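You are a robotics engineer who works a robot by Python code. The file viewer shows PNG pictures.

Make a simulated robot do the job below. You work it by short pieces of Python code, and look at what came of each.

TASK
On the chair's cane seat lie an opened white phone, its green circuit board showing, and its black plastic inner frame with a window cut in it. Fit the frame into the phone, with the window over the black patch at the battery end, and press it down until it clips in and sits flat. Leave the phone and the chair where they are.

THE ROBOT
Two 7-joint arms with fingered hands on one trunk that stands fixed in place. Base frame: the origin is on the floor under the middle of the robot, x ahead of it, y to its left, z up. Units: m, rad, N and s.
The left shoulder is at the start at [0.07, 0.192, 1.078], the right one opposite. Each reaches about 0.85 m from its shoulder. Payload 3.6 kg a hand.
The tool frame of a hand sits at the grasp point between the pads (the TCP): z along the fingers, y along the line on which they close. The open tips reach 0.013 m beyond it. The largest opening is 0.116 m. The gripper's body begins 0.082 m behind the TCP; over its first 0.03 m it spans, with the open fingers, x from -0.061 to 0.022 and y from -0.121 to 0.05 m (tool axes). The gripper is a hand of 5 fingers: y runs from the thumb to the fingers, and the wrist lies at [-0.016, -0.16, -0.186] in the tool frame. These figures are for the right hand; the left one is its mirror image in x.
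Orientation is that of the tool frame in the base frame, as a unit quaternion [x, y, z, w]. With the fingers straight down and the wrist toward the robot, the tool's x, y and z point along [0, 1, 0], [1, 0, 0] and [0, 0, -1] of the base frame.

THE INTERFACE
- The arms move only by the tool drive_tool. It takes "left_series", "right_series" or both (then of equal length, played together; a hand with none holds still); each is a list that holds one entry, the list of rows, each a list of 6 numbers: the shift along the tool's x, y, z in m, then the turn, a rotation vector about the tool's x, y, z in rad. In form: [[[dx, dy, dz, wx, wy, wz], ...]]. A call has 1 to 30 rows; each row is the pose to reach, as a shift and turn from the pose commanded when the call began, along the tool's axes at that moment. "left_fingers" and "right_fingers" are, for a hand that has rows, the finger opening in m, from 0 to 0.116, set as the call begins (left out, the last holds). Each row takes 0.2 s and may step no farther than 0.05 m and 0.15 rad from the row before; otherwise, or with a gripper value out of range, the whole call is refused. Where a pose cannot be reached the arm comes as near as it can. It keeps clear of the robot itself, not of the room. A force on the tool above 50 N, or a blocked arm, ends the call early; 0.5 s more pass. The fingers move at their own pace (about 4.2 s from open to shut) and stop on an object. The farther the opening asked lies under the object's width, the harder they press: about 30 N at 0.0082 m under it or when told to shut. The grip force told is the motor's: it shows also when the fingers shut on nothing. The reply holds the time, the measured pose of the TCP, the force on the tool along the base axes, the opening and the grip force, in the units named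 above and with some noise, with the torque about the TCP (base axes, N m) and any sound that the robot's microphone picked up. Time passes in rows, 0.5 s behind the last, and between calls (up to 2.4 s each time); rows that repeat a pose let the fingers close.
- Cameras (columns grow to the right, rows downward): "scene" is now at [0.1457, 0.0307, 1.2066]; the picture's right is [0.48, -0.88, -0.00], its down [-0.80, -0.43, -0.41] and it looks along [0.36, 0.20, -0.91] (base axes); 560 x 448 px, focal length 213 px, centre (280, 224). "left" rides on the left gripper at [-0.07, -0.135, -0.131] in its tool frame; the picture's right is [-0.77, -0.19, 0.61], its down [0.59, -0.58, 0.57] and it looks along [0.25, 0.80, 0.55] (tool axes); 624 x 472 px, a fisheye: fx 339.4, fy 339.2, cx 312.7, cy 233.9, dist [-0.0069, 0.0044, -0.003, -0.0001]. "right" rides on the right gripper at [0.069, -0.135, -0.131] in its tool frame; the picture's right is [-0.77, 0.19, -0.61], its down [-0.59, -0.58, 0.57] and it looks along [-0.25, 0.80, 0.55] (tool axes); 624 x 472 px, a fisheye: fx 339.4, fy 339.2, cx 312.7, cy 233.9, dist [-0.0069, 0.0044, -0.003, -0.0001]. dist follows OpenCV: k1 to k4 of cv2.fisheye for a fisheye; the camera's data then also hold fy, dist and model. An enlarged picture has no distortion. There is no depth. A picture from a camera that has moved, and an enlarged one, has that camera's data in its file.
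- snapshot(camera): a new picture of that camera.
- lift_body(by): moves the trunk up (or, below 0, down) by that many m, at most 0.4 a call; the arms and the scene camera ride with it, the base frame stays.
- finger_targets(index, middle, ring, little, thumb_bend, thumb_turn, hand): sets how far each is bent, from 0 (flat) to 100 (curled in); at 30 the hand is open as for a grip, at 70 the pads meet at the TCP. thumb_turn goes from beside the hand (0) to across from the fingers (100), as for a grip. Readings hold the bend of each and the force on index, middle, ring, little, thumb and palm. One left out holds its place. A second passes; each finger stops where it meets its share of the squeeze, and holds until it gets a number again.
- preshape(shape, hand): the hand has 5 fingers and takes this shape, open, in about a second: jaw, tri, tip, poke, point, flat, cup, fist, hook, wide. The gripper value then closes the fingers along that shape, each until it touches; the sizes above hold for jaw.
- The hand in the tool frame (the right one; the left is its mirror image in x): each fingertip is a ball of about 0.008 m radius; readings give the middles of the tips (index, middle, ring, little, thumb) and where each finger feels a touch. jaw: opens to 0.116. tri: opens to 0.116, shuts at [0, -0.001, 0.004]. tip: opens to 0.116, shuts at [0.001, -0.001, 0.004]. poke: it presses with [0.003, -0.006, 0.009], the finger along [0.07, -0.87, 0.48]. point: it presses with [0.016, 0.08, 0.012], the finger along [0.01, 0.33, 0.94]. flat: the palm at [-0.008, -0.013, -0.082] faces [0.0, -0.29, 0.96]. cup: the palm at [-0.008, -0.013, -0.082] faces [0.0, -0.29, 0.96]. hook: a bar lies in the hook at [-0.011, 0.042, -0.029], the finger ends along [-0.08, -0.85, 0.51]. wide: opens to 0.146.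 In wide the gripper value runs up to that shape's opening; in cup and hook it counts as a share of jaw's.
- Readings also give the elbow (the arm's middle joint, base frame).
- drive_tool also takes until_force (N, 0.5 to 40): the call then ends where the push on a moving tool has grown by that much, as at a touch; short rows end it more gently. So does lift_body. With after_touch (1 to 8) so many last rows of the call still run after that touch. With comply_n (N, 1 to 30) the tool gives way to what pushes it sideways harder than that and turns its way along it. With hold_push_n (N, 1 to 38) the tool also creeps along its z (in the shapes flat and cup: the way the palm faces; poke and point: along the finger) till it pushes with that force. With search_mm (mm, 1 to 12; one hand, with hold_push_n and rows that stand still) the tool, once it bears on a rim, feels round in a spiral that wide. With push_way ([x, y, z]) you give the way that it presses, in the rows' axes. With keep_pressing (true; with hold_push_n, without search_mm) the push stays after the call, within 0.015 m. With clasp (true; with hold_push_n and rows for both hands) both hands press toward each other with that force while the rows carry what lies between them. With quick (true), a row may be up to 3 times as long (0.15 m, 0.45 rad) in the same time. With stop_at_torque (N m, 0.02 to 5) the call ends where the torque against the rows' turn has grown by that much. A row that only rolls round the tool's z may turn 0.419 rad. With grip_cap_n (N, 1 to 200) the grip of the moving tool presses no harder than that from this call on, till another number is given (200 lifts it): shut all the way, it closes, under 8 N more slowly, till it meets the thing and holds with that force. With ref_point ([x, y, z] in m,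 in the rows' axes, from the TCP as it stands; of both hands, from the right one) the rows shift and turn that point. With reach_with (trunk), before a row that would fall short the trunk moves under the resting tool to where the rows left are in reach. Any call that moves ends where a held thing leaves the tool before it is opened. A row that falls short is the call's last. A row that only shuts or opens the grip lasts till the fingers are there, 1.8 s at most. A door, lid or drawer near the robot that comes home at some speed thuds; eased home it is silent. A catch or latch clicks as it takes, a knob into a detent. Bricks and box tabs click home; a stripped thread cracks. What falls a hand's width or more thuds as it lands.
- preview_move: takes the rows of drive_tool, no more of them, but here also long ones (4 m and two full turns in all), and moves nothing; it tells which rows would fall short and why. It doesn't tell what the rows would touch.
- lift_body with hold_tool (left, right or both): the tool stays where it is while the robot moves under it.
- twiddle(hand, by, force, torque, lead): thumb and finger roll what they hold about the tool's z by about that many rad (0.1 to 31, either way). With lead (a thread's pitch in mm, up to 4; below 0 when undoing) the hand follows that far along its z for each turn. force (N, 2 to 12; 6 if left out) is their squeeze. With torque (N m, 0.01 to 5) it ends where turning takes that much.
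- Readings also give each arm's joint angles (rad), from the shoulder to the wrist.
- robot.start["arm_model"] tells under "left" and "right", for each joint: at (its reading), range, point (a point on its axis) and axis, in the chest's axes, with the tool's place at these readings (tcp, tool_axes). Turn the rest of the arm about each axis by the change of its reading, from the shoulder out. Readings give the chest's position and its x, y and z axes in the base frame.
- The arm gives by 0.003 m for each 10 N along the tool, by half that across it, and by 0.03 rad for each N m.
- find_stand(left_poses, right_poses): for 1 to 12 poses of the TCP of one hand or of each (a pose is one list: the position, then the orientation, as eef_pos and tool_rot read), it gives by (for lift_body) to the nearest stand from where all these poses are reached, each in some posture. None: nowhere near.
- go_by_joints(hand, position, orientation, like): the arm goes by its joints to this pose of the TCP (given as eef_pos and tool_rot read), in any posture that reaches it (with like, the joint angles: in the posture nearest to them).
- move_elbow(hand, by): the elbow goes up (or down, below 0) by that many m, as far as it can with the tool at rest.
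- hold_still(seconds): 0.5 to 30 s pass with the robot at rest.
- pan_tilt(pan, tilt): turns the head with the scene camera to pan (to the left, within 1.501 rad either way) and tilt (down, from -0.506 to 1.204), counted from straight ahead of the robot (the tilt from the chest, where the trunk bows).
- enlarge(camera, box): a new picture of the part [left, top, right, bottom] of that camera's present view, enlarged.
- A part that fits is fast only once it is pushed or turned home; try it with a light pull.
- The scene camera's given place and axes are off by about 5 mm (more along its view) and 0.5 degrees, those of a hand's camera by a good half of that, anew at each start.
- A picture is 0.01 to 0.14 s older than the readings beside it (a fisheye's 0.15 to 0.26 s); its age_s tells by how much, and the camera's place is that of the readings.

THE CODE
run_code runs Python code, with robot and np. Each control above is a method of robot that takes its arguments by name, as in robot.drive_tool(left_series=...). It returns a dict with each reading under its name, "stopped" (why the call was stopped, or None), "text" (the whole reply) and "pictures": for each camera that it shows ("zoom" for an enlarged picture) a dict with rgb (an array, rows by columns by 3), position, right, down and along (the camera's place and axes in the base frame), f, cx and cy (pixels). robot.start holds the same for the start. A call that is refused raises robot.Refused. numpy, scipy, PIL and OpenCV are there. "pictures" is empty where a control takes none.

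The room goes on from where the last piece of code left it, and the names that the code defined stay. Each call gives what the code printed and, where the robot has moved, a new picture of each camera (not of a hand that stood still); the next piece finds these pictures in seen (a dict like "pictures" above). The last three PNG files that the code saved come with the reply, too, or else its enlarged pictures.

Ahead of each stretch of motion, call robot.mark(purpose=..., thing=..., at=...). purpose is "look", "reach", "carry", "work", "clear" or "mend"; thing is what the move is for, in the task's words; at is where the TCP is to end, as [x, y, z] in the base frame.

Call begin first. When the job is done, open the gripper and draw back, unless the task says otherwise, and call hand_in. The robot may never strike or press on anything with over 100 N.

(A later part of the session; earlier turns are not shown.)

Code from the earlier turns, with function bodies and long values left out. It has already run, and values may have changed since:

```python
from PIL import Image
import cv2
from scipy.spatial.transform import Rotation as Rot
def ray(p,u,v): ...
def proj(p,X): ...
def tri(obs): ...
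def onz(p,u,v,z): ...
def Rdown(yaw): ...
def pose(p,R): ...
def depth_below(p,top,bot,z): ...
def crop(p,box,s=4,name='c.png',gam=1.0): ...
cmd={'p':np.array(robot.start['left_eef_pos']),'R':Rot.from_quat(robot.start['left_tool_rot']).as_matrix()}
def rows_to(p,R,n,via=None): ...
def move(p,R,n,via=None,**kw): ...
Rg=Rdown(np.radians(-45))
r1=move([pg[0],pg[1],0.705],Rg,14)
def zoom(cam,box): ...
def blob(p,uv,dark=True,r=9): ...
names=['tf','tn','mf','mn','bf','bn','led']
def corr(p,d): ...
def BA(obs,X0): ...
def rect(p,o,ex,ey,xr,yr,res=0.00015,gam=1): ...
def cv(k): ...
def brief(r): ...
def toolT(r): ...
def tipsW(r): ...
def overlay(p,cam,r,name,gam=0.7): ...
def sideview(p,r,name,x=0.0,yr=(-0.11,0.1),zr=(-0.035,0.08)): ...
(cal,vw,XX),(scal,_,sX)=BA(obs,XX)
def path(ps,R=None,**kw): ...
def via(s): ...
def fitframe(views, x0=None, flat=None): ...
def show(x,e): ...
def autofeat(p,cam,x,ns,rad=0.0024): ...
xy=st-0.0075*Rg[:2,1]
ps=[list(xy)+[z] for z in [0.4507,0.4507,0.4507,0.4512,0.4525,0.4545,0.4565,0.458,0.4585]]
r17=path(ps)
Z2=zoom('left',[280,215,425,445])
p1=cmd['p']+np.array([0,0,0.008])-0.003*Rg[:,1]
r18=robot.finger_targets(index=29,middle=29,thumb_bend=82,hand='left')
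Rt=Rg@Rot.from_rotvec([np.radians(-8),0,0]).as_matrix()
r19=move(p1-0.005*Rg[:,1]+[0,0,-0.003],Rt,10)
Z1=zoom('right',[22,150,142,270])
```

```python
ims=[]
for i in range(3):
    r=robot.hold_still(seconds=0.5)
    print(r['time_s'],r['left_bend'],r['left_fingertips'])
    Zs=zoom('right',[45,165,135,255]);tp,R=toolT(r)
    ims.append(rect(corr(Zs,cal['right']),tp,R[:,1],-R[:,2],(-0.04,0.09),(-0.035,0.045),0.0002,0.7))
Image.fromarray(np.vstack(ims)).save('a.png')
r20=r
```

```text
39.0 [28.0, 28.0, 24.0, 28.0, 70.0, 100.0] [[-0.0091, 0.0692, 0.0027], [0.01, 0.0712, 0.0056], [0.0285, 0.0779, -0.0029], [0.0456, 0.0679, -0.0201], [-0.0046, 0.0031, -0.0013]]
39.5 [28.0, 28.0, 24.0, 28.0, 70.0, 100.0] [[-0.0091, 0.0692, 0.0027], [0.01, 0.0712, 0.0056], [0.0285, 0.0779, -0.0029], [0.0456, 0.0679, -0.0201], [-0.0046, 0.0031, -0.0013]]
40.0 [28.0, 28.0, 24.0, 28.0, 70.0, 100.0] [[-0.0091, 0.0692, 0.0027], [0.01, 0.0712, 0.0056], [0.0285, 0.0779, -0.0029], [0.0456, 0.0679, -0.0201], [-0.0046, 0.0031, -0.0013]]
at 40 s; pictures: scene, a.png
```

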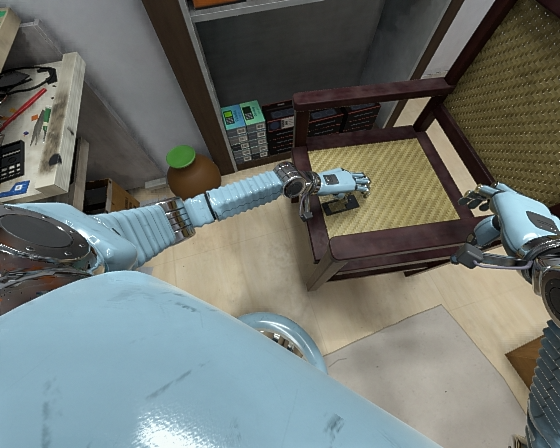

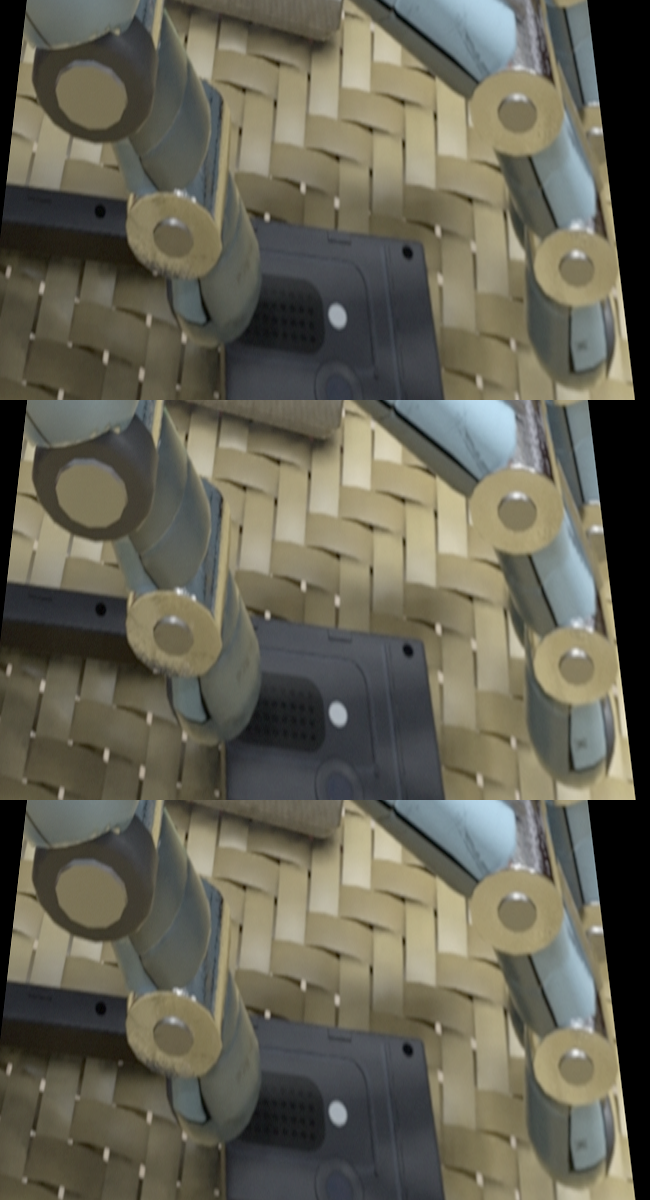

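```python
Z2=zoom('left',[280,215,425,445])
def detect(p,cam,x,ns,it=2,rad=0.0026,flat=None,extra=[]):
    for k in range(it):
        a=autofeat(p,cam,x,ns,rad)
        f={n:blob(p,uv,n!='led',max(4,int(round(sc*(1.0 if n!='led' else 1.5))))) for n,(uv,sc) in a.items()}
        x,e=fitframe([(corr(p,cal[cam]),f)]+extra,x,flat)
    return x,e,f
def marks(p,f,name,gam=0.6):
    im=(255*(p['rgb']/255.)**gam).astype(np.uint8).copy()
    for n,uv in f.items(): cv2.circle(im,tuple(int(round(a)) for a in uv),9,(255,0,0),1)
    Image.fromarray(im).save(name)
fr={n:blob(Z1,q,n!='led',6 if n!='led' else 10) for n,q in zip(names,[(471,321),(486,409),(245,307),(250,408),(78,297),(76,407),(424,342)])}
xr,e=fitframe([(corr(Z1,cal['right']),fr)],flat=0.4463);show(xr,e)
xl,e,fl=detect(Z2,'left',xr,['tn','mn','mf','bf','bn']);show(xl,e)
xb,e=fitframe([(corr(Z1,cal['right']),fr),(corr(Z2,cal['left']),fl)],flat=0.4463);show(xb,e)
yawF=xb[5];fu2=np.array([np.cos(yawF),np.sin(yawF),0]);fv2=np.cross([0,0,1],fu2)
def Rhand(yaw,tilt): return Rdown(yaw)@Rot.from_rotvec([-np.radians(tilt),0,0]).as_matrix()
Rt=Rhand(yawF-np.radians(4),9)
th=np.array([-0.006,0.012,-0.005])
p1=xb[:3]+0.002*fu2-Rt@th;p1[2]=0.459
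print(p1,cmd['p'])
r=robot.finger_targets(index=24,middle=25,thumb_bend=90,hand='left')
r21=move(p1,Rt,9);brief(r21)
Z1=zoom('right',[22,150,142,270]);overlay(Z1,'right',r21,'b.png')
def sideW(p,name,c,u,off=0,yr=(-0.02,0.09),zr=(-0.02,0.06),cam='right'):
    v=np.cross([0,0,1],u);res=0.00015
    im=rect(corr(p,cal[cam]),c+off*v,u,np.array([0,0,1.]),yr,zr,res,0.7).copy()
    for yy in np.arange(-0.1,0.101,0.01):
        a=int(round((yy-yr[0])/res));cv2.line(im,(a,0),(a,8),(255,255,0),1)
    a=int(zr[1]/res);cv2.line(im,(0,a),(im.shape[1],a),(255,255,0),1)
    Image.fromarray(im).save(name)
sideW(Z1,'c.png',xb[:3],fu2)
print((tipsW(r21)-xb[:3])@np.stack([fu2,fv2,[0,0,1]],1))
```

```text
[0.6157 0.0247 0.4463] [ -0.    -0.   -45.15] rms 0.2
[0.6149 0.0248 0.4466] [  0.2   -0.3  -45.24] rms 0.27
[0.6154 0.0247 0.4463] [  0.    -0.   -45.18] rms 0.71
[0.6141 0.0355 0.459 ] [0.6235 0.0225 0.4639]
time_s: 43.6
left_eef_pos: [0.6136, 0.0362, 0.4582]
left_tool_rot: [0.934, 0.349, 0.03, 0.071]
left_force: [-0.7, 0.5, -0.5]
left_wrist_torque: [-0.01, 0.01, 0.02]
left_width: 0.0405
left_gripper_force: 0.1
left_shape: fingers
left_bend: [24.0, 25.0, 24.0, 23.0, 91.0, 100.0]
left_finger forces: [0.0, 0.0, 0.0, 0.0, 0.0, 0.0]
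left_fingertips: [[-0.0103, 0.0776, -0.0012], [0.0098, 0.0769, 0.0024], [0.0285, 0.0779, -0.0029], [0.0469, 0.0707, -0.0253], [-0.0104, 0.0246, -0.0193]]
left_joint angles: [0.675, 0.658, -0.621, 1.541, 1.042, -0.466, -0.436]
left_elbow: [0.2654, 0.3444, 0.6872]
left joints allow a turn about the tool's z of: [0.0, -0.873]
chest position: [0.1156, 0.0016, 0.9369]
[[ 0.0662 -0.0086  0.0249]
 [ 0.0674  0.0115  0.0214]
 [ 0.0688  0.0301  0.0269]
 [ 0.0595  0.049   0.0481]
 [ 0.0111 -0.0051  0.0347]]
at 44 s; pictures: scene, left, b.png, c.png
```

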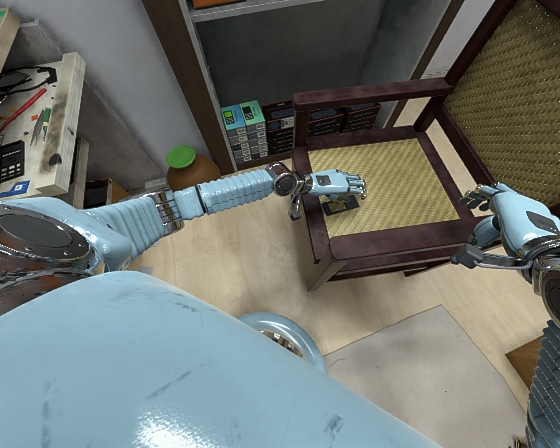

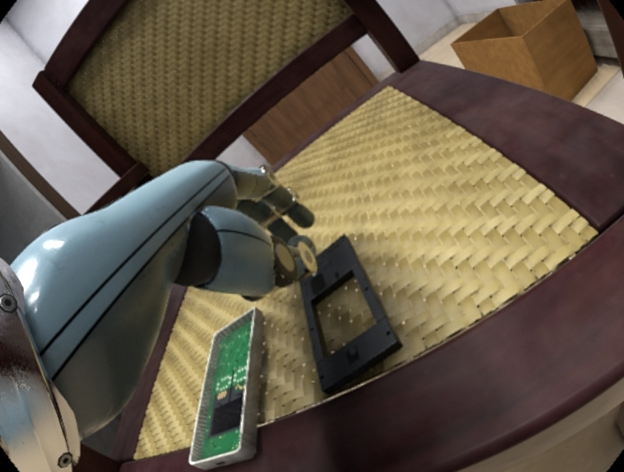

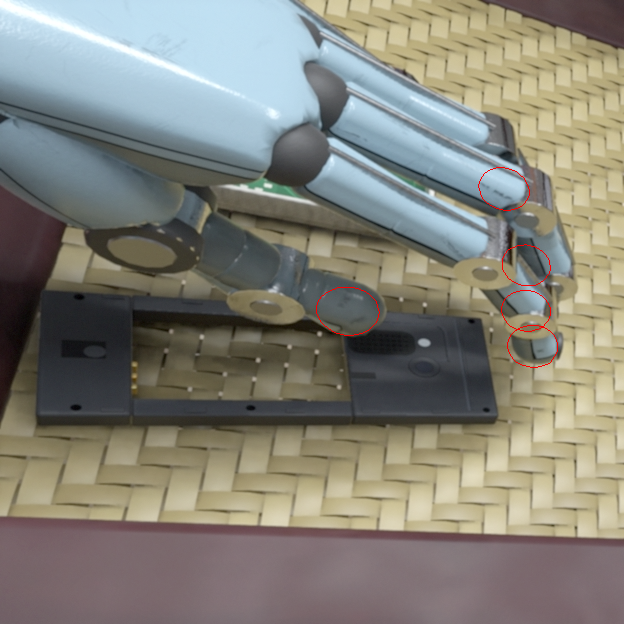

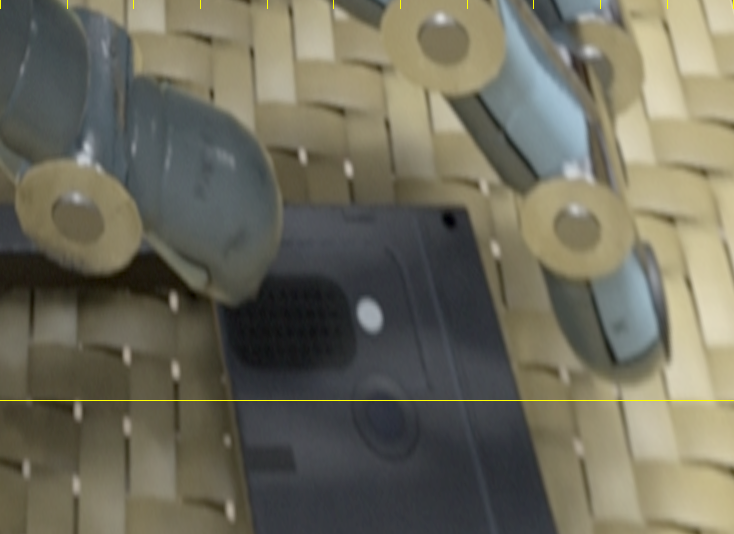

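```python
r=robot.finger_targets(thumb_bend=80,hand='left')
print(r['left_bend'],r['left_fingertips'])
r22=move(p1+[0,0,-0.003],Rt,4);brief(r22)
Z1=zoom('right',[22,150,142,270]);overlay(Z1,'right',r22,'b.png')
sideW(Z1,'c.png',xb[:3],fu2)
MF=np.stack([fu2,fv2,[0,0,1]],1)
print((tipsW(r22)-xb[:3])@MF)
```

```text
[24.0, 25.0, 24.0, 23.0, 81.0, 100.0] [[-0.0103, 0.0776, -0.0012], [0.0098, 0.0769, 0.0024], [0.0285, 0.0779, -0.0029], [0.0469, 0.0707, -0.0253], [-0.006, 0.0097, -0.0055]]
time_s: 46.1
left_eef_pos: [0.6149, 0.036, 0.4566]
left_tool_rot: [0.934, 0.35, 0.03, 0.071]
left_force: [0.4, 0.3, -0.1]
left_wrist_torque: [-0.03, -0.01, 0.02]
left_width: 0.0536
left_gripper_force: 0.0
left_shape: fingers
left_bend: [24.0, 25.0, 24.0, 23.0, 81.0, 100.0]
left_finger forces: [0.1, 0.0, 0.0, 0.0, 0.1, 0.1]
left_fingertips: [[-0.0103, 0.0776, -0.0012], [0.0098, 0.0769, 0.0024], [0.0285, 0.0779, -0.0029], [0.0469, 0.0707, -0.0253], [-0.0061, 0.0091, -0.0048]]
left_joint angles: [0.679, 0.656, -0.627, 1.527, 1.056, -0.457, -0.45]
left_elbow: [0.2656, 0.3467, 0.6825]
left joints allow a turn about the tool's z of: [0.0, -0.873]
chest position: [0.1156, 0.0016, 0.9369]
[[ 0.0673 -0.0077  0.0233]
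 [ 0.0684  0.0124  0.0198]
 [ 0.0698  0.031   0.0253]
 [ 0.0605  0.05    0.0465]
 [-0.0005  0.001   0.0164]]
at 46 s; pictures: scene, left, b.png, c.png
```

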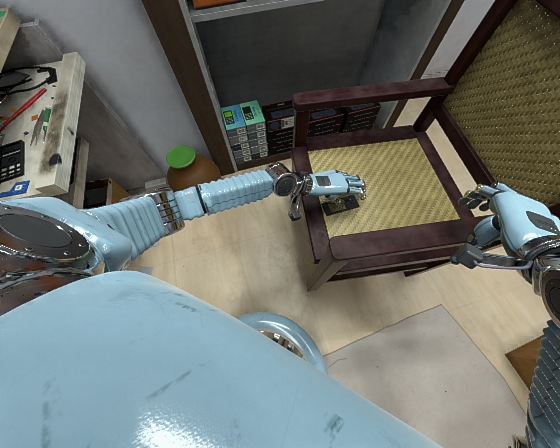

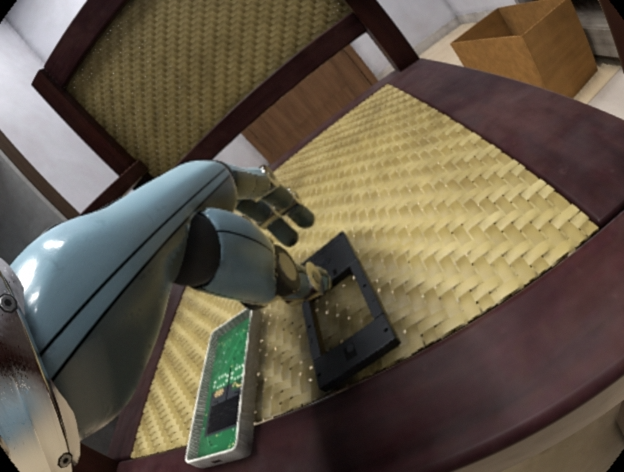

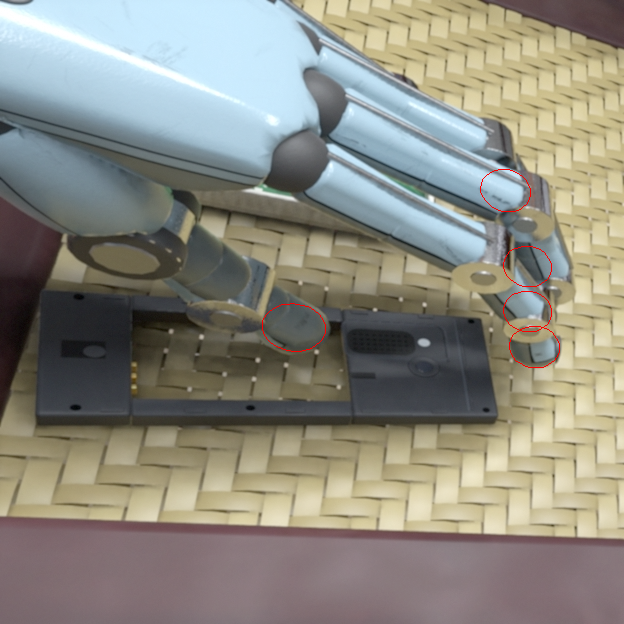

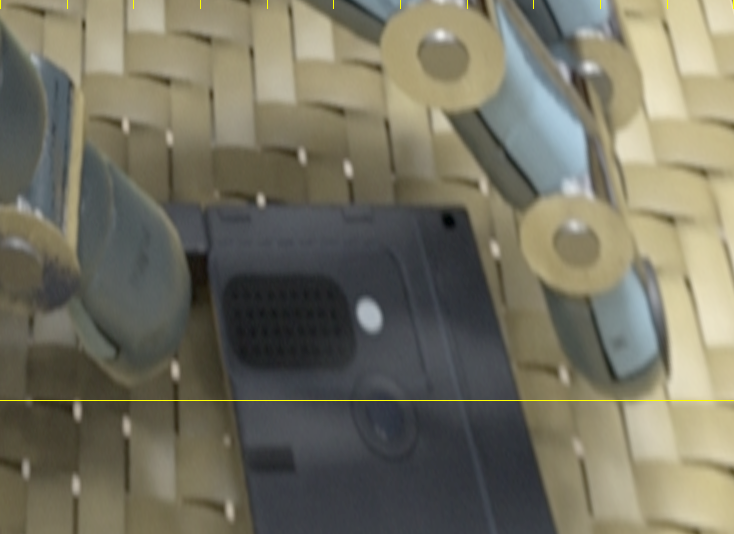

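```python
Rt=Rhand(yawF-np.radians(4),6)
th=np.array([-0.006,0.0094,-0.005])
p1=xb[:3]+0.004*fu2-Rt@th;xy=p1[:2].copy()
robot.mark(purpose='reach',thing='black plastic inner frame',at=[float(xy[0]),float(xy[1]),0.445])
st=cmd['p'][:2].copy()
ps=[list(st+(xy-st)*0.4)+[0.4555],list(st+(xy-st)*0.85)+[0.4535],list(xy)+[0.451],list(xy)+[0.449]]+[list(xy)+[z] for z in np.arange(0.448,0.440,-0.0005)]
r23=path(ps,R=Rt,until_force=2.5,grip_cap_n=5)
brief(r23)
def touches(r,c,M):
    tp,R=toolT(r)
    for i,t in enumerate(r.get('left_touch') or []):
        if t is not None and not isinstance(t,str): print(' touch',i,(tp+R@np.array(t)-c)@M)
touches(r23,xb[:3],MF);print((tipsW(r23)-xb[:3])@MF)
Z1=zoom('right',[22,160,142,280]);overlay(Z1,'right',r23,'b.png')
```

```text
time_s: 50.2
left_eef_pos: [0.6181, 0.0338, 0.4427]
left_tool_rot: [0.937, 0.347, 0.02, 0.047]
left_force: [0.7, 0.1, 0.0]
left_wrist_torque: [0.0, -0.03, -0.02]
left_width: 0.0524
left_gripper_force: 0.1
left_shape: fingers
left_bend: [24.0, 25.0, 24.0, 23.0, 82.0, 100.0]
left_finger forces: [0.0, 0.0, 0.1, 0.0, 0.1, 0.0]
left_fingertips: [[-0.0103, 0.0776, -0.0012], [0.0098, 0.0769, 0.0024], [0.0285, 0.0779, -0.0029], [0.0472, 0.0715, -0.0254], [-0.0054, 0.0099, -0.0058]]
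left_joint angles: [0.714, 0.628, -0.644, 1.477, 1.028, -0.496, -0.431]
left_elbow: [0.2732, 0.3322, 0.6838]
left joints allow a turn about the tool's z of: [0.0, -0.873]
chest position: [0.1156, 0.0016, 0.9369]
stopped in row 18 (left hand): the force on the tool changed by as much as was asked; the commanded pose now lies on the row's line, as far along as the tool got
[[ 0.0715 -0.0075  0.0054]
 [ 0.0727  0.0125  0.0019]
 [ 0.0745  0.0311  0.0074]
 [ 0.0672  0.0503  0.0292]
 [ 0.0043  0.0023  0.0032]]
at 50 s; pictures: scene, left, b.png
```

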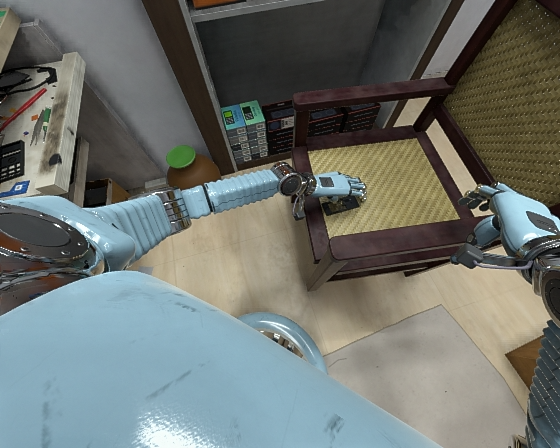

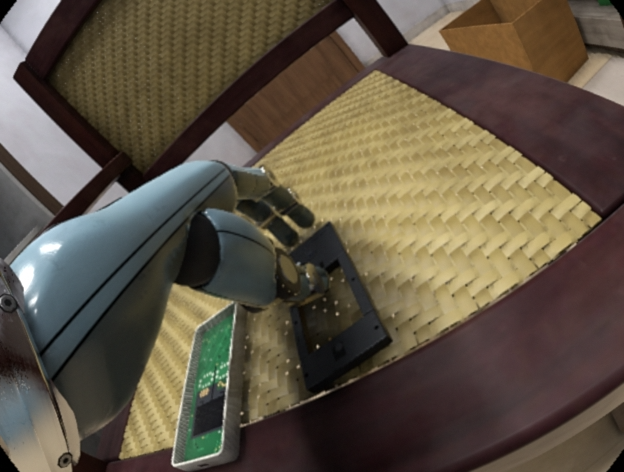

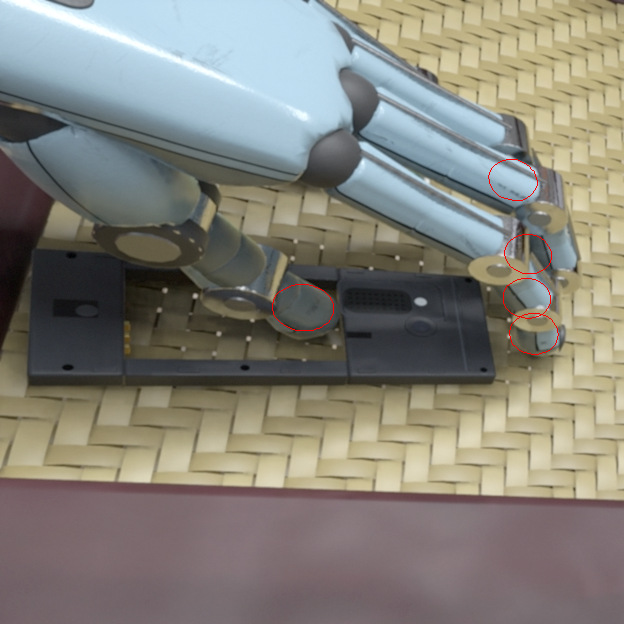

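```python
cmd['p']=np.array([xy[0],xy[1],0.4427]);cmd['R']=Rt
R2=Rhand(yawF-np.radians(4),7.3)
p2=cmd['p']+Rt@th-R2@th+[0,0,-0.0004]
r=move(p2,R2,2);Rt=R2
r24=robot.finger_targets(index=32,middle=32,hand='left')
brief(r24);touches(r24,xb[:3],MF);print((tipsW(r24)-xb[:3])@MF)
Z1=zoom('right',[22,160,142,280]);overlay(Z1,'right',r24,'b.png')
```

```text
time_s: 52.4
left_eef_pos: [0.6186, 0.032, 0.4422]
left_tool_rot: [0.936, 0.346, 0.024, 0.059]
left_force: [1.8, 0.1, 1.4]
left_mean force: [0.29, -0.44, 1.43]
left_wrist_torque: [0.0, -0.01, -0.01]
left_width: 0.0447
left_gripper_force: 1.1
left_shape: fingers
left_bend: [29.0, 28.0, 24.0, 25.0, 79.0, 100.0]
left_finger forces: [0.3, 0.5, 0.0, 0.0, 1.5, 0.1]
left_fingertips: [[-0.0087, 0.0693, 0.0042], [0.0095, 0.0699, 0.0051], [0.0285, 0.0779, -0.0029], [0.0447, 0.0711, -0.0241], [-0.0055, 0.0095, -0.0053]]
left_touch: [-, [0.0081, 0.0733, 0.0146], -, -, [-0.0102, 0.0082, 0.0051]]
left_joint angles: [0.709, 0.634, -0.649, 1.47, 1.066, -0.459, -0.469]
left_elbow: [0.2753, 0.3345, 0.681]
chest position: [0.1155, 0.0015, 0.937]
 touch 1 [ 0.072   0.0101 -0.0092]
 touch 4 [ 0.0051 -0.0033 -0.0082]
[[ 0.0655 -0.0064  0.0005]
 [ 0.0675  0.0117 -0.0002]
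 [ 0.0758  0.0301  0.0088]
 [ 0.0676  0.0469  0.029 ]
 [ 0.0054  0.0013  0.0023]]
at 52 s; pictures: scene, left, b.png
```

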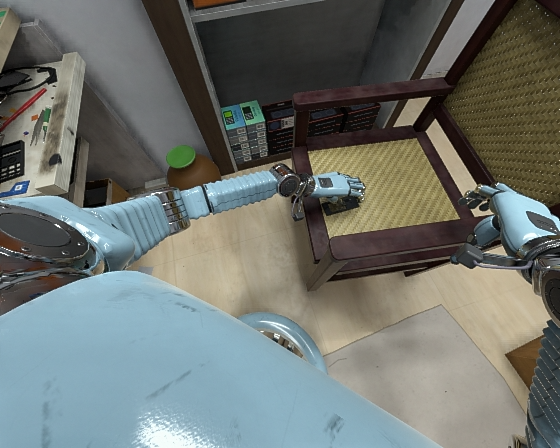

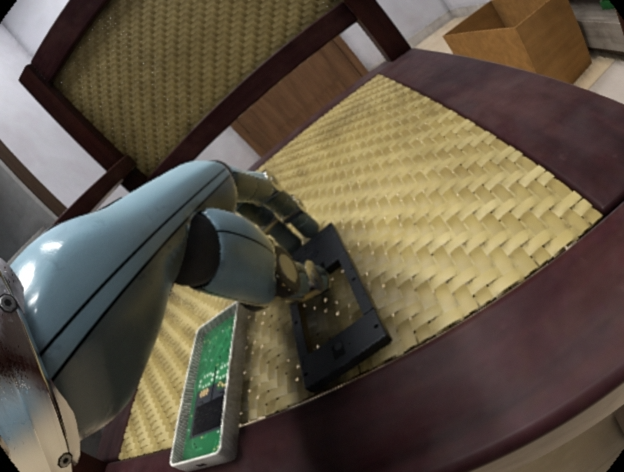

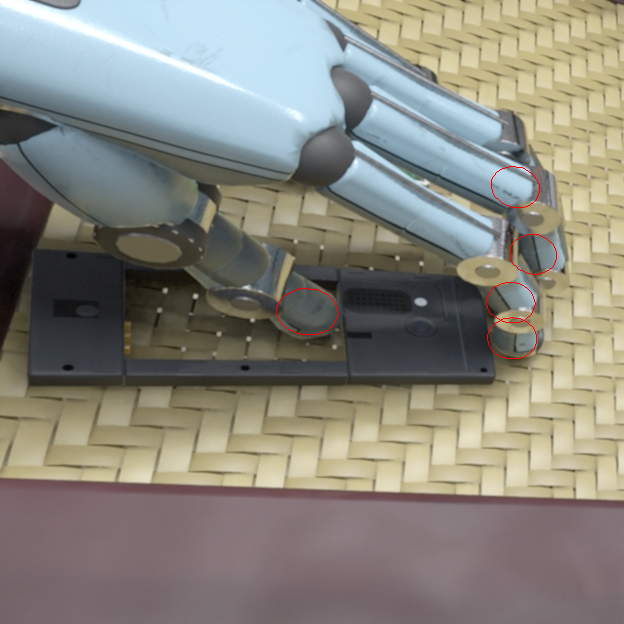

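```python
r25=robot.finger_targets(index=33,middle=33,thumb_bend=85,hand='left')
brief(r25);touches(r25,xb[:3],MF);print((tipsW(r25)-xb[:3])@MF)
Z1=zoom('right',[22,160,142,280]);overlay(Z1,'right',r25,'b.png')
Z2=zoom('left',[275,200,410,400]);overlay(Z2,'left',r25,'a.png')
```

```text
time_s: 53.6
left_eef_pos: [0.6187, 0.0319, 0.4423]
left_tool_rot: [0.936, 0.347, 0.027, 0.06]
left_force: [1.7, -1.2, 2.8]
left_mean force: [1.12, -0.88, 2.52]
left_wrist_torque: [-0.13, -0.14, 0.01]
left_width: 0.0428
left_gripper_force: 1.4
left_shape: fingers
left_bend: [29.0, 29.0, 24.0, 29.0, 61.0, 100.0]
left_finger forces: [1.1, 2.3, 0.0, 0.1, 0.1, 0.1]
left_fingertips: [[-0.0096, 0.0683, 0.0044], [0.0095, 0.0689, 0.0062], [0.0285, 0.0779, -0.0029], [0.0456, 0.068, -0.0218], [-0.0065, 0.0112, -0.006]]
left_touch: [[-0.0091, 0.0607, 0.0053], [0.008, 0.0726, 0.0138], -, -, -]
left_joint angles: [0.707, 0.634, -0.649, 1.47, 1.07, -0.456, -0.473]
left_elbow: [0.2753, 0.3345, 0.681]
chest position: [0.1155, 0.0015, 0.937]
 touch 0 [ 0.0573 -0.006  -0.0014]
 touch 1 [ 0.0714  0.0102 -0.0081]
[[ 0.0646 -0.007   0.0005]
 [ 0.0668  0.012  -0.001 ]
 [ 0.0759  0.0303  0.0093]
 [ 0.0648  0.048   0.0269]
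 [ 0.007   0.0002  0.0034]]
at 54 s; pictures: scene, b.png, a.png
```

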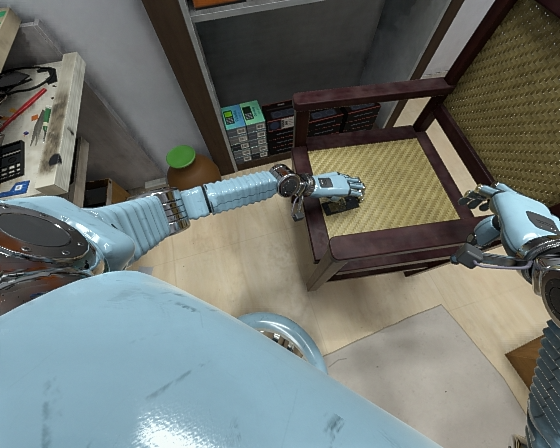

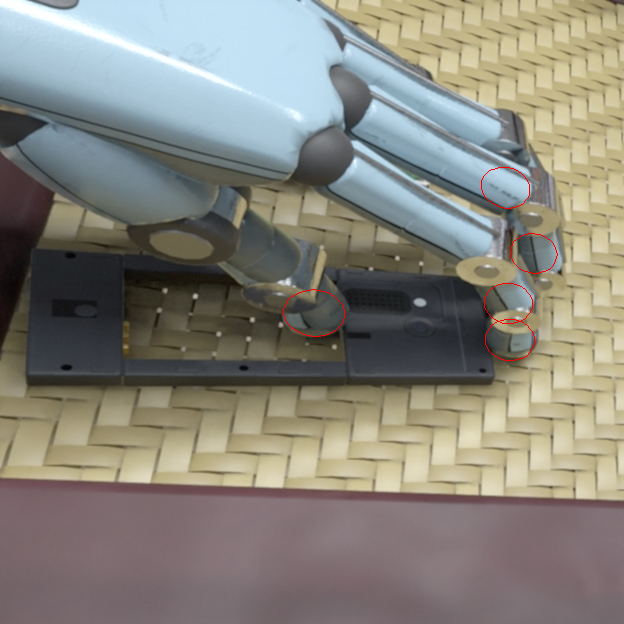

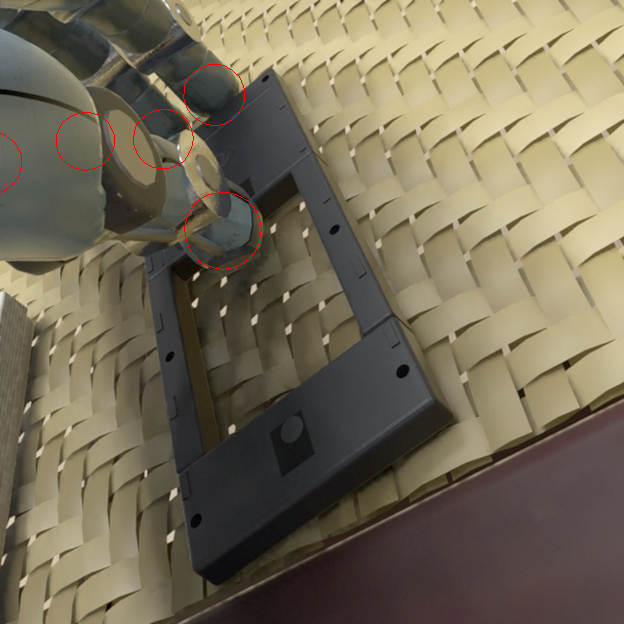

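```python
R2=Rhand(yawF-np.radians(4),8.1)
p2=cmd['p']+Rt@th-R2@th
r26=move(p2,R2,3);Rt=R2
brief(r26);touches(r26,xb[:3],MF);print((tipsW(r26)-xb[:3])@MF)
Z1=zoom('right',[22,160,142,280]);overlay(Z1,'right',r26,'b.png')
Z2=zoom('left',[275,200,410,400]);overlay(Z2,'left',r26,'a.png')
```

```text
time_s: 54.7
left_eef_pos: [0.6183, 0.0327, 0.442]
left_tool_rot: [0.935, 0.347, 0.028, 0.069]
left_force: [1.8, -0.9, 1.5]
left_wrist_torque: [-0.08, -0.06, 0.01]
left_width: 0.0423
left_gripper_force: 1.5
left_shape: fingers
left_bend: [29.0, 29.0, 24.0, 28.0, 61.0, 100.0]
left_finger forces: [1.4, 1.2, 0.1, 0.0, 0.0, 0.1]
left_fingertips: [[-0.0096, 0.0683, 0.0044], [0.0087, 0.0683, 0.0066], [0.0285, 0.0779, -0.0029], [0.0457, 0.0684, -0.0209], [-0.0065, 0.0112, -0.006]]
left_touch: [[-0.0085, 0.0624, 0.0058], [0.0091, 0.069, 0.0132], -, -, -]
left_joint angles: [0.702, 0.637, -0.656, 1.464, 1.107, -0.429, -0.504]
left_elbow: [0.2755, 0.3404, 0.6839]
left joints allow a turn about the tool's z of: [0.0, 0.0]
chest position: [0.1155, 0.0015, 0.9369]
 touch 0 [ 0.0582 -0.0052 -0.0008]
 touch 1 [ 0.067   0.0118 -0.0071]
[[ 0.0637 -0.0067  0.0014]
 [ 0.0653  0.0115 -0.0006]
 [ 0.0748  0.0306  0.0103]
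 [ 0.064   0.0486  0.0267]
 [ 0.006   0.0005  0.0033]]
at 55 s; pictures: scene, b.png, a.png
```

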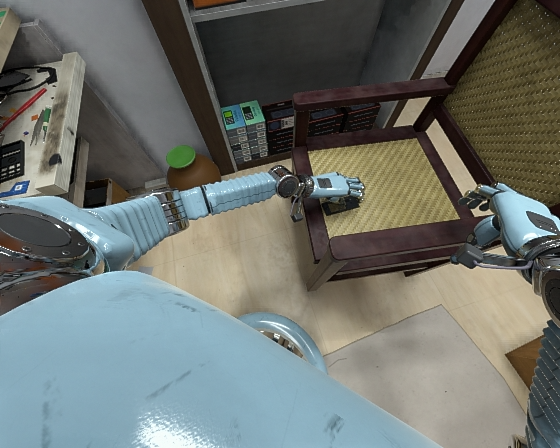

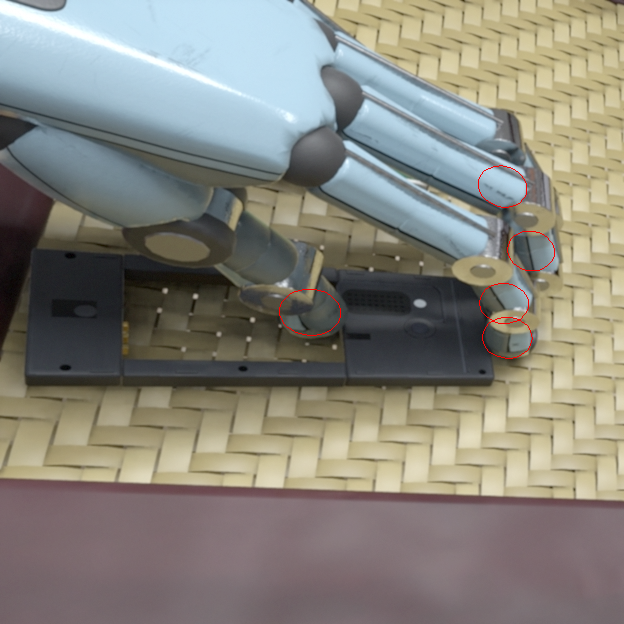

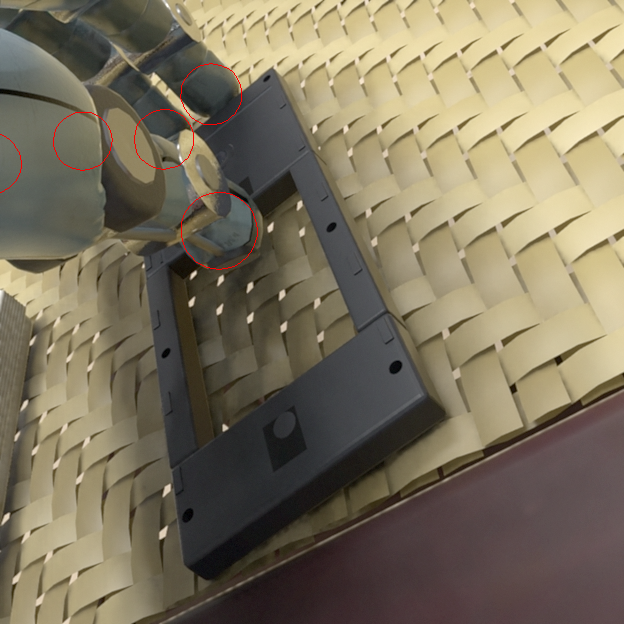

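```python
r27=robot.finger_targets(thumb_bend=87,hand='left')
def look(r):
    global Z1,Z2
    brief(r);touches(r,xb[:3],MF);print((tipsW(r)-xb[:3])@MF)
    Z1=zoom('right',[22,160,142,280]);overlay(Z1,'right',r,'b.png')
    Z2=zoom('left',[275,200,410,400]);overlay(Z2,'left',r,'a.png')
look(r27)
```

```text
time_s: 55.6
left_eef_pos: [0.6183, 0.0328, 0.4422]
left_tool_rot: [0.935, 0.347, 0.027, 0.068]
left_force: [1.3, -0.9, 0.9]
left_mean force: [0.96, -1.18, 1.57]
left_wrist_torque: [-0.02, 0.0, -0.01]
left_width: 0.0424
left_gripper_force: 1.3
left_shape: fingers
left_bend: [29.0, 29.0, 24.0, 29.0, 69.0, 100.0]
left_finger forces: [1.2, 0.6, 0.0, 0.1, 1.0, 0.0]
left_fingertips: [[-0.0096, 0.0683, 0.0044], [0.0087, 0.0683, 0.0066], [0.0285, 0.0779, -0.0029], [0.0447, 0.0673, -0.0209], [-0.0062, 0.0113, -0.0058]]
left_touch: [[-0.0095, 0.0622, 0.0064], [0.0094, 0.0634, 0.0089], -, -, [-0.0102, 0.0074, 0.0048]]
left_joint angles: [0.703, 0.637, -0.656, 1.464, 1.103, -0.433, -0.501]
left_elbow: [0.2755, 0.3404, 0.6839]
chest position: [0.1155, 0.0015, 0.937]
 touch 0 [ 0.0579 -0.0061 -0.0014]
 touch 1 [ 0.0608  0.0126 -0.0036]
 touch 4 [ 0.0036 -0.0029 -0.0078]
[[ 0.0636 -0.0066  0.0015]
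 [ 0.0653  0.0116 -0.0006]
 [ 0.0748  0.0307  0.0102]
 [ 0.0628  0.0478  0.0265]
 [ 0.0061  0.0009  0.0033]]
at 56 s; pictures: scene, b.png, a.png
```

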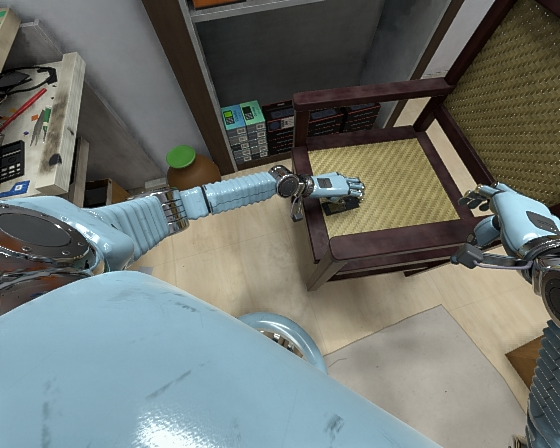

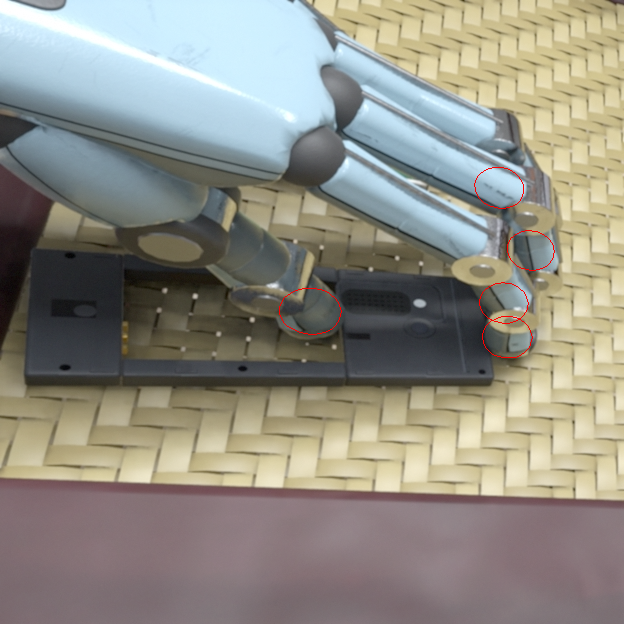

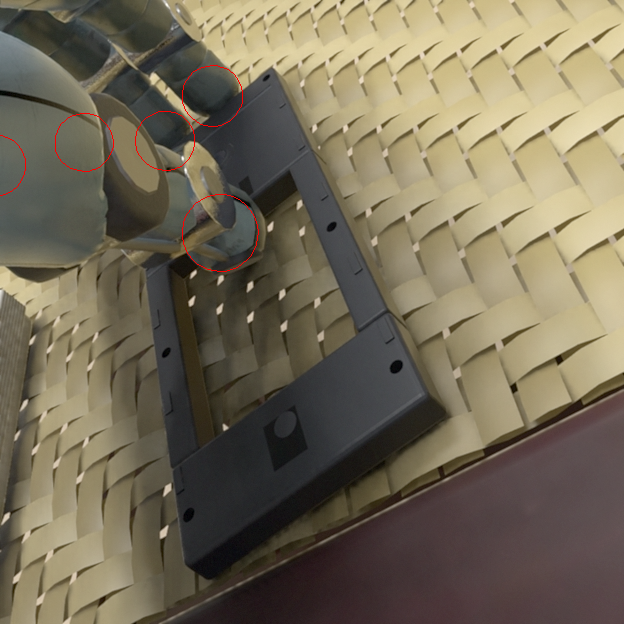

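```python
r28=move(cmd['p']+0.0012*fu2+[0,0,0.0003],Rt,5,grip_cap_n=7)
look(r28)
```

```text
time_s: 57.1
left_eef_pos: [0.6193, 0.0302, 0.4428]
left_tool_rot: [0.935, 0.347, 0.027, 0.068]
left_force: [1.1, -0.7, 0.0]
left_wrist_torque: [0.0, -0.02, 0.03]
left_width: 0.0425
left_gripper_force: 1.1
left_shape: fingers
left_bend: [29.0, 30.0, 24.0, 29.0, 69.0, 100.0]
left_finger forces: [0.3, 1.3, 0.0, 0.1, 0.4, 0.0]
left_fingertips: [[-0.0089, 0.0672, 0.0045], [0.0073, 0.0654, 0.0061], [0.0285, 0.0779, -0.0029], [0.0447, 0.0673, -0.0209], [-0.0062, 0.0113, -0.0058]]
left_touch: [[-0.0084, 0.0605, 0.0061], [0.0089, 0.0636, 0.0111], -, -, [-0.0071, 0.0146, 0.0011]]
left_joint angles: [0.707, 0.635, -0.656, 1.461, 1.101, -0.433, -0.499]
left_elbow: [0.2749, 0.3345, 0.6827]
left joints allow a turn about the tool's z of: [0.0, 0.0]
chest position: [0.1156, 0.0016, 0.9369]
 touch 0 [ 0.0588 -0.006  -0.0007]
 touch 1 [ 0.0638  0.011  -0.0052]
 touch 4 [ 0.0129 -0.0014 -0.0025]
[[ 0.0652 -0.007   0.0018]
 [ 0.0648  0.0093  0.    ]
 [ 0.0773  0.0296  0.0108]
 [ 0.0654  0.0466  0.0271]
 [ 0.0087 -0.0003  0.0039]]
at 57 s; pictures: scene, b.png, a.png
```

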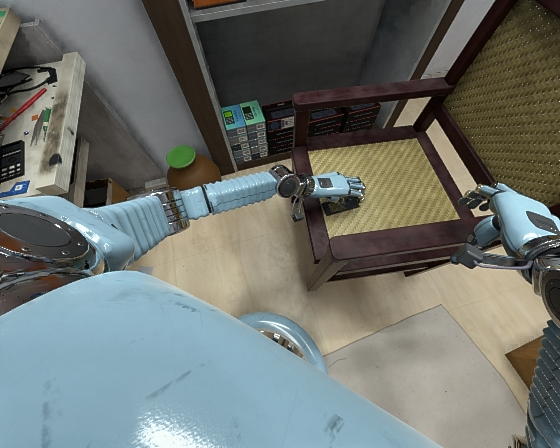

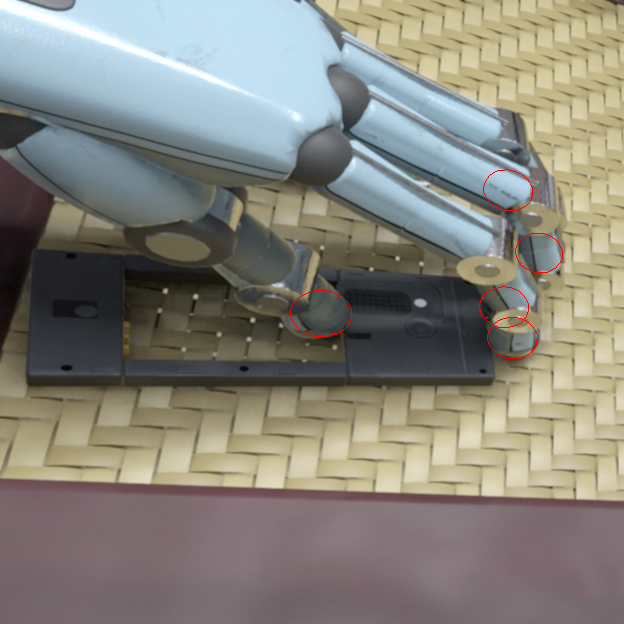

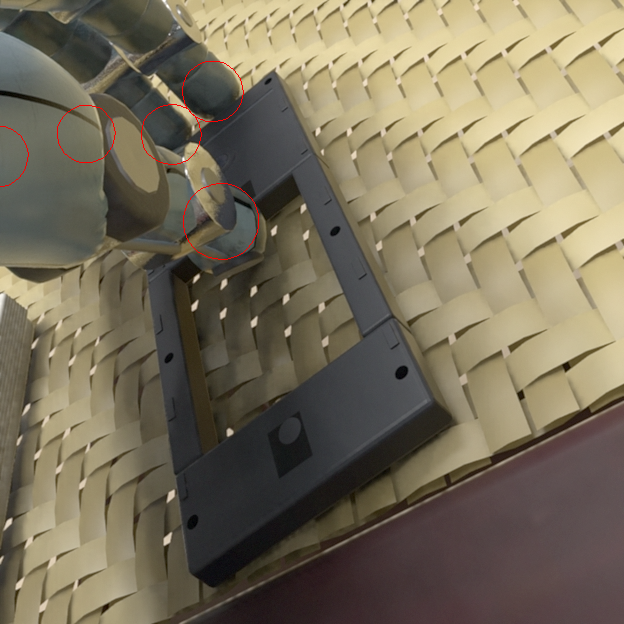

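```python
r29=robot.finger_targets(index=37,middle=37,hand='left')
look(r29)
```

```text
time_s: 58.0
left_eef_pos: [0.6204, 0.0298, 0.4435]
left_tool_rot: [0.935, 0.346, 0.028, 0.07]
left_force: [1.8, -2.3, 1.9]
left_mean force: [1.04, -1.75, 1.22]
left_wrist_torque: [-0.04, -0.03, -0.04]
left_width: 0.0412
left_gripper_force: 2.2
left_shape: fingers
left_bend: [30.0, 31.0, 24.0, 29.0, 69.0, 100.0]
left_finger forces: [1.3, 2.6, 0.0, 0.0, 0.7, 0.0]
left_fingertips: [[-0.0093, 0.0659, 0.0036], [0.0097, 0.0656, 0.0061], [0.0285, 0.0779, -0.0029], [0.0447, 0.0673, -0.0209], [-0.0059, 0.0102, -0.0054]]
left_touch: [[-0.0085, 0.0605, 0.0069], [0.0087, 0.0621, 0.0095], -, -, [-0.0067, 0.0159, 0.0002]]
left_joint angles: [0.707, 0.635, -0.656, 1.461, 1.103, -0.433, -0.503]
left_elbow: [0.2749, 0.3345, 0.6827]
chest position: [0.1156, 0.0014, 0.937]
 touch 0 [ 0.06   -0.0058 -0.0006]
 touch 1 [ 0.0632  0.0113 -0.0028]
 touch 4 [ 0.0151 -0.0007 -0.0006]
[[ 0.0647 -0.0069  0.0035]
 [ 0.0662  0.012   0.0011]
 [ 0.0783  0.03    0.0119]
 [ 0.0664  0.047   0.0282]
 [ 0.0087  0.0006  0.004 ]]
at 58 s; pictures: scene, b.png, a.png
```

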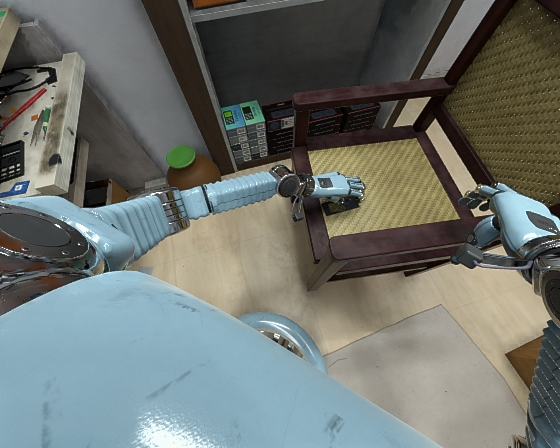

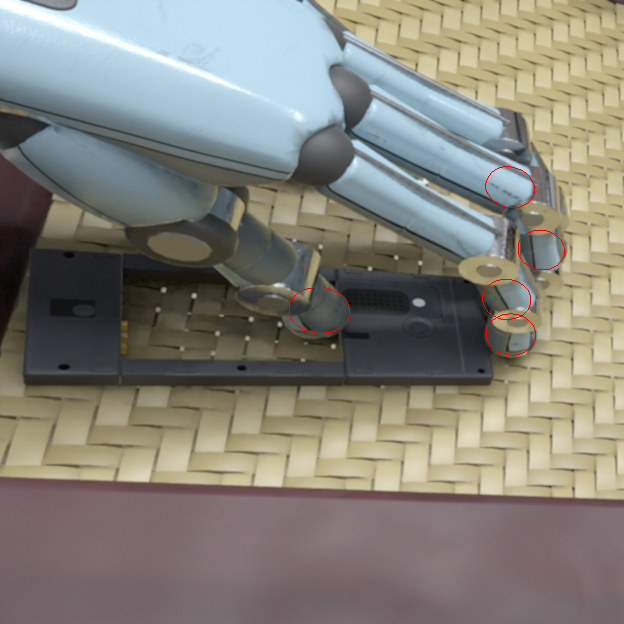

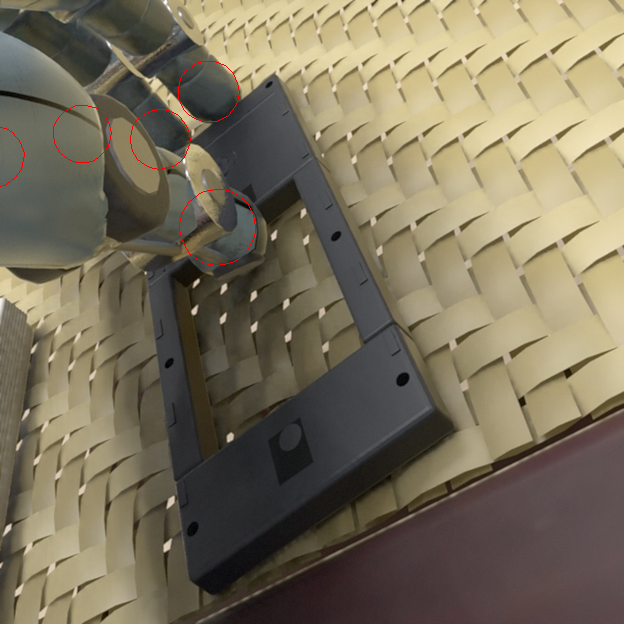

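```python
robot.mark(purpose='carry',thing='black plastic inner frame',at=[0.678,0.105,0.452])
r30=move(cmd['p']+[0,0,0.006],Rt,3)
look(r30)
```

```text
time_s: 59.5
left_eef_pos: [0.6178, 0.0306, 0.4481]
left_tool_rot: [0.935, 0.347, 0.027, 0.068]
left_force: [1.9, -2.4, 0.3]
left_wrist_torque: [0.02, -0.02, -0.02]
left_width: 0.041
left_gripper_force: 1.0
left_shape: fingers
left_bend: [30.0, 31.0, 24.0, 29.0, 69.0, 100.0]
left_finger forces: [1.1, 1.8, 0.0, 0.0, 0.1, 0.1]
left_fingertips: [[-0.0085, 0.0655, 0.0045], [0.0089, 0.0639, 0.0059], [0.0285, 0.0779, -0.0029], [0.0447, 0.0673, -0.0209], [-0.0059, 0.0102, -0.0054]]
left_touch: [[-0.0093, 0.0583, 0.0071], [0.009, 0.0585, 0.0067], -, -, -]
left_joint angles: [0.703, 0.637, -0.648, 1.482, 1.073, -0.45, -0.471]
left_elbow: [0.2721, 0.3361, 0.6806]
left joints allow a turn about the tool's z of: [0.0, 0.0]
chest position: [0.1157, 0.0014, 0.9369]
stopped in row 3 (left hand): the held thing left the tool; the commanded pose is now the measured one
 touch 0 [ 0.0554 -0.0076  0.0033]
 touch 1 [0.0568 0.0107 0.0037]
[[ 0.0622 -0.0073  0.0069]
 [ 0.062   0.0102  0.0053]
 [ 0.076   0.0288  0.0161]
 [ 0.064   0.0459  0.0324]
 [ 0.0063 -0.0007  0.0086]]
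at 60 s; pictures: scene, left, b.png, a.png
```

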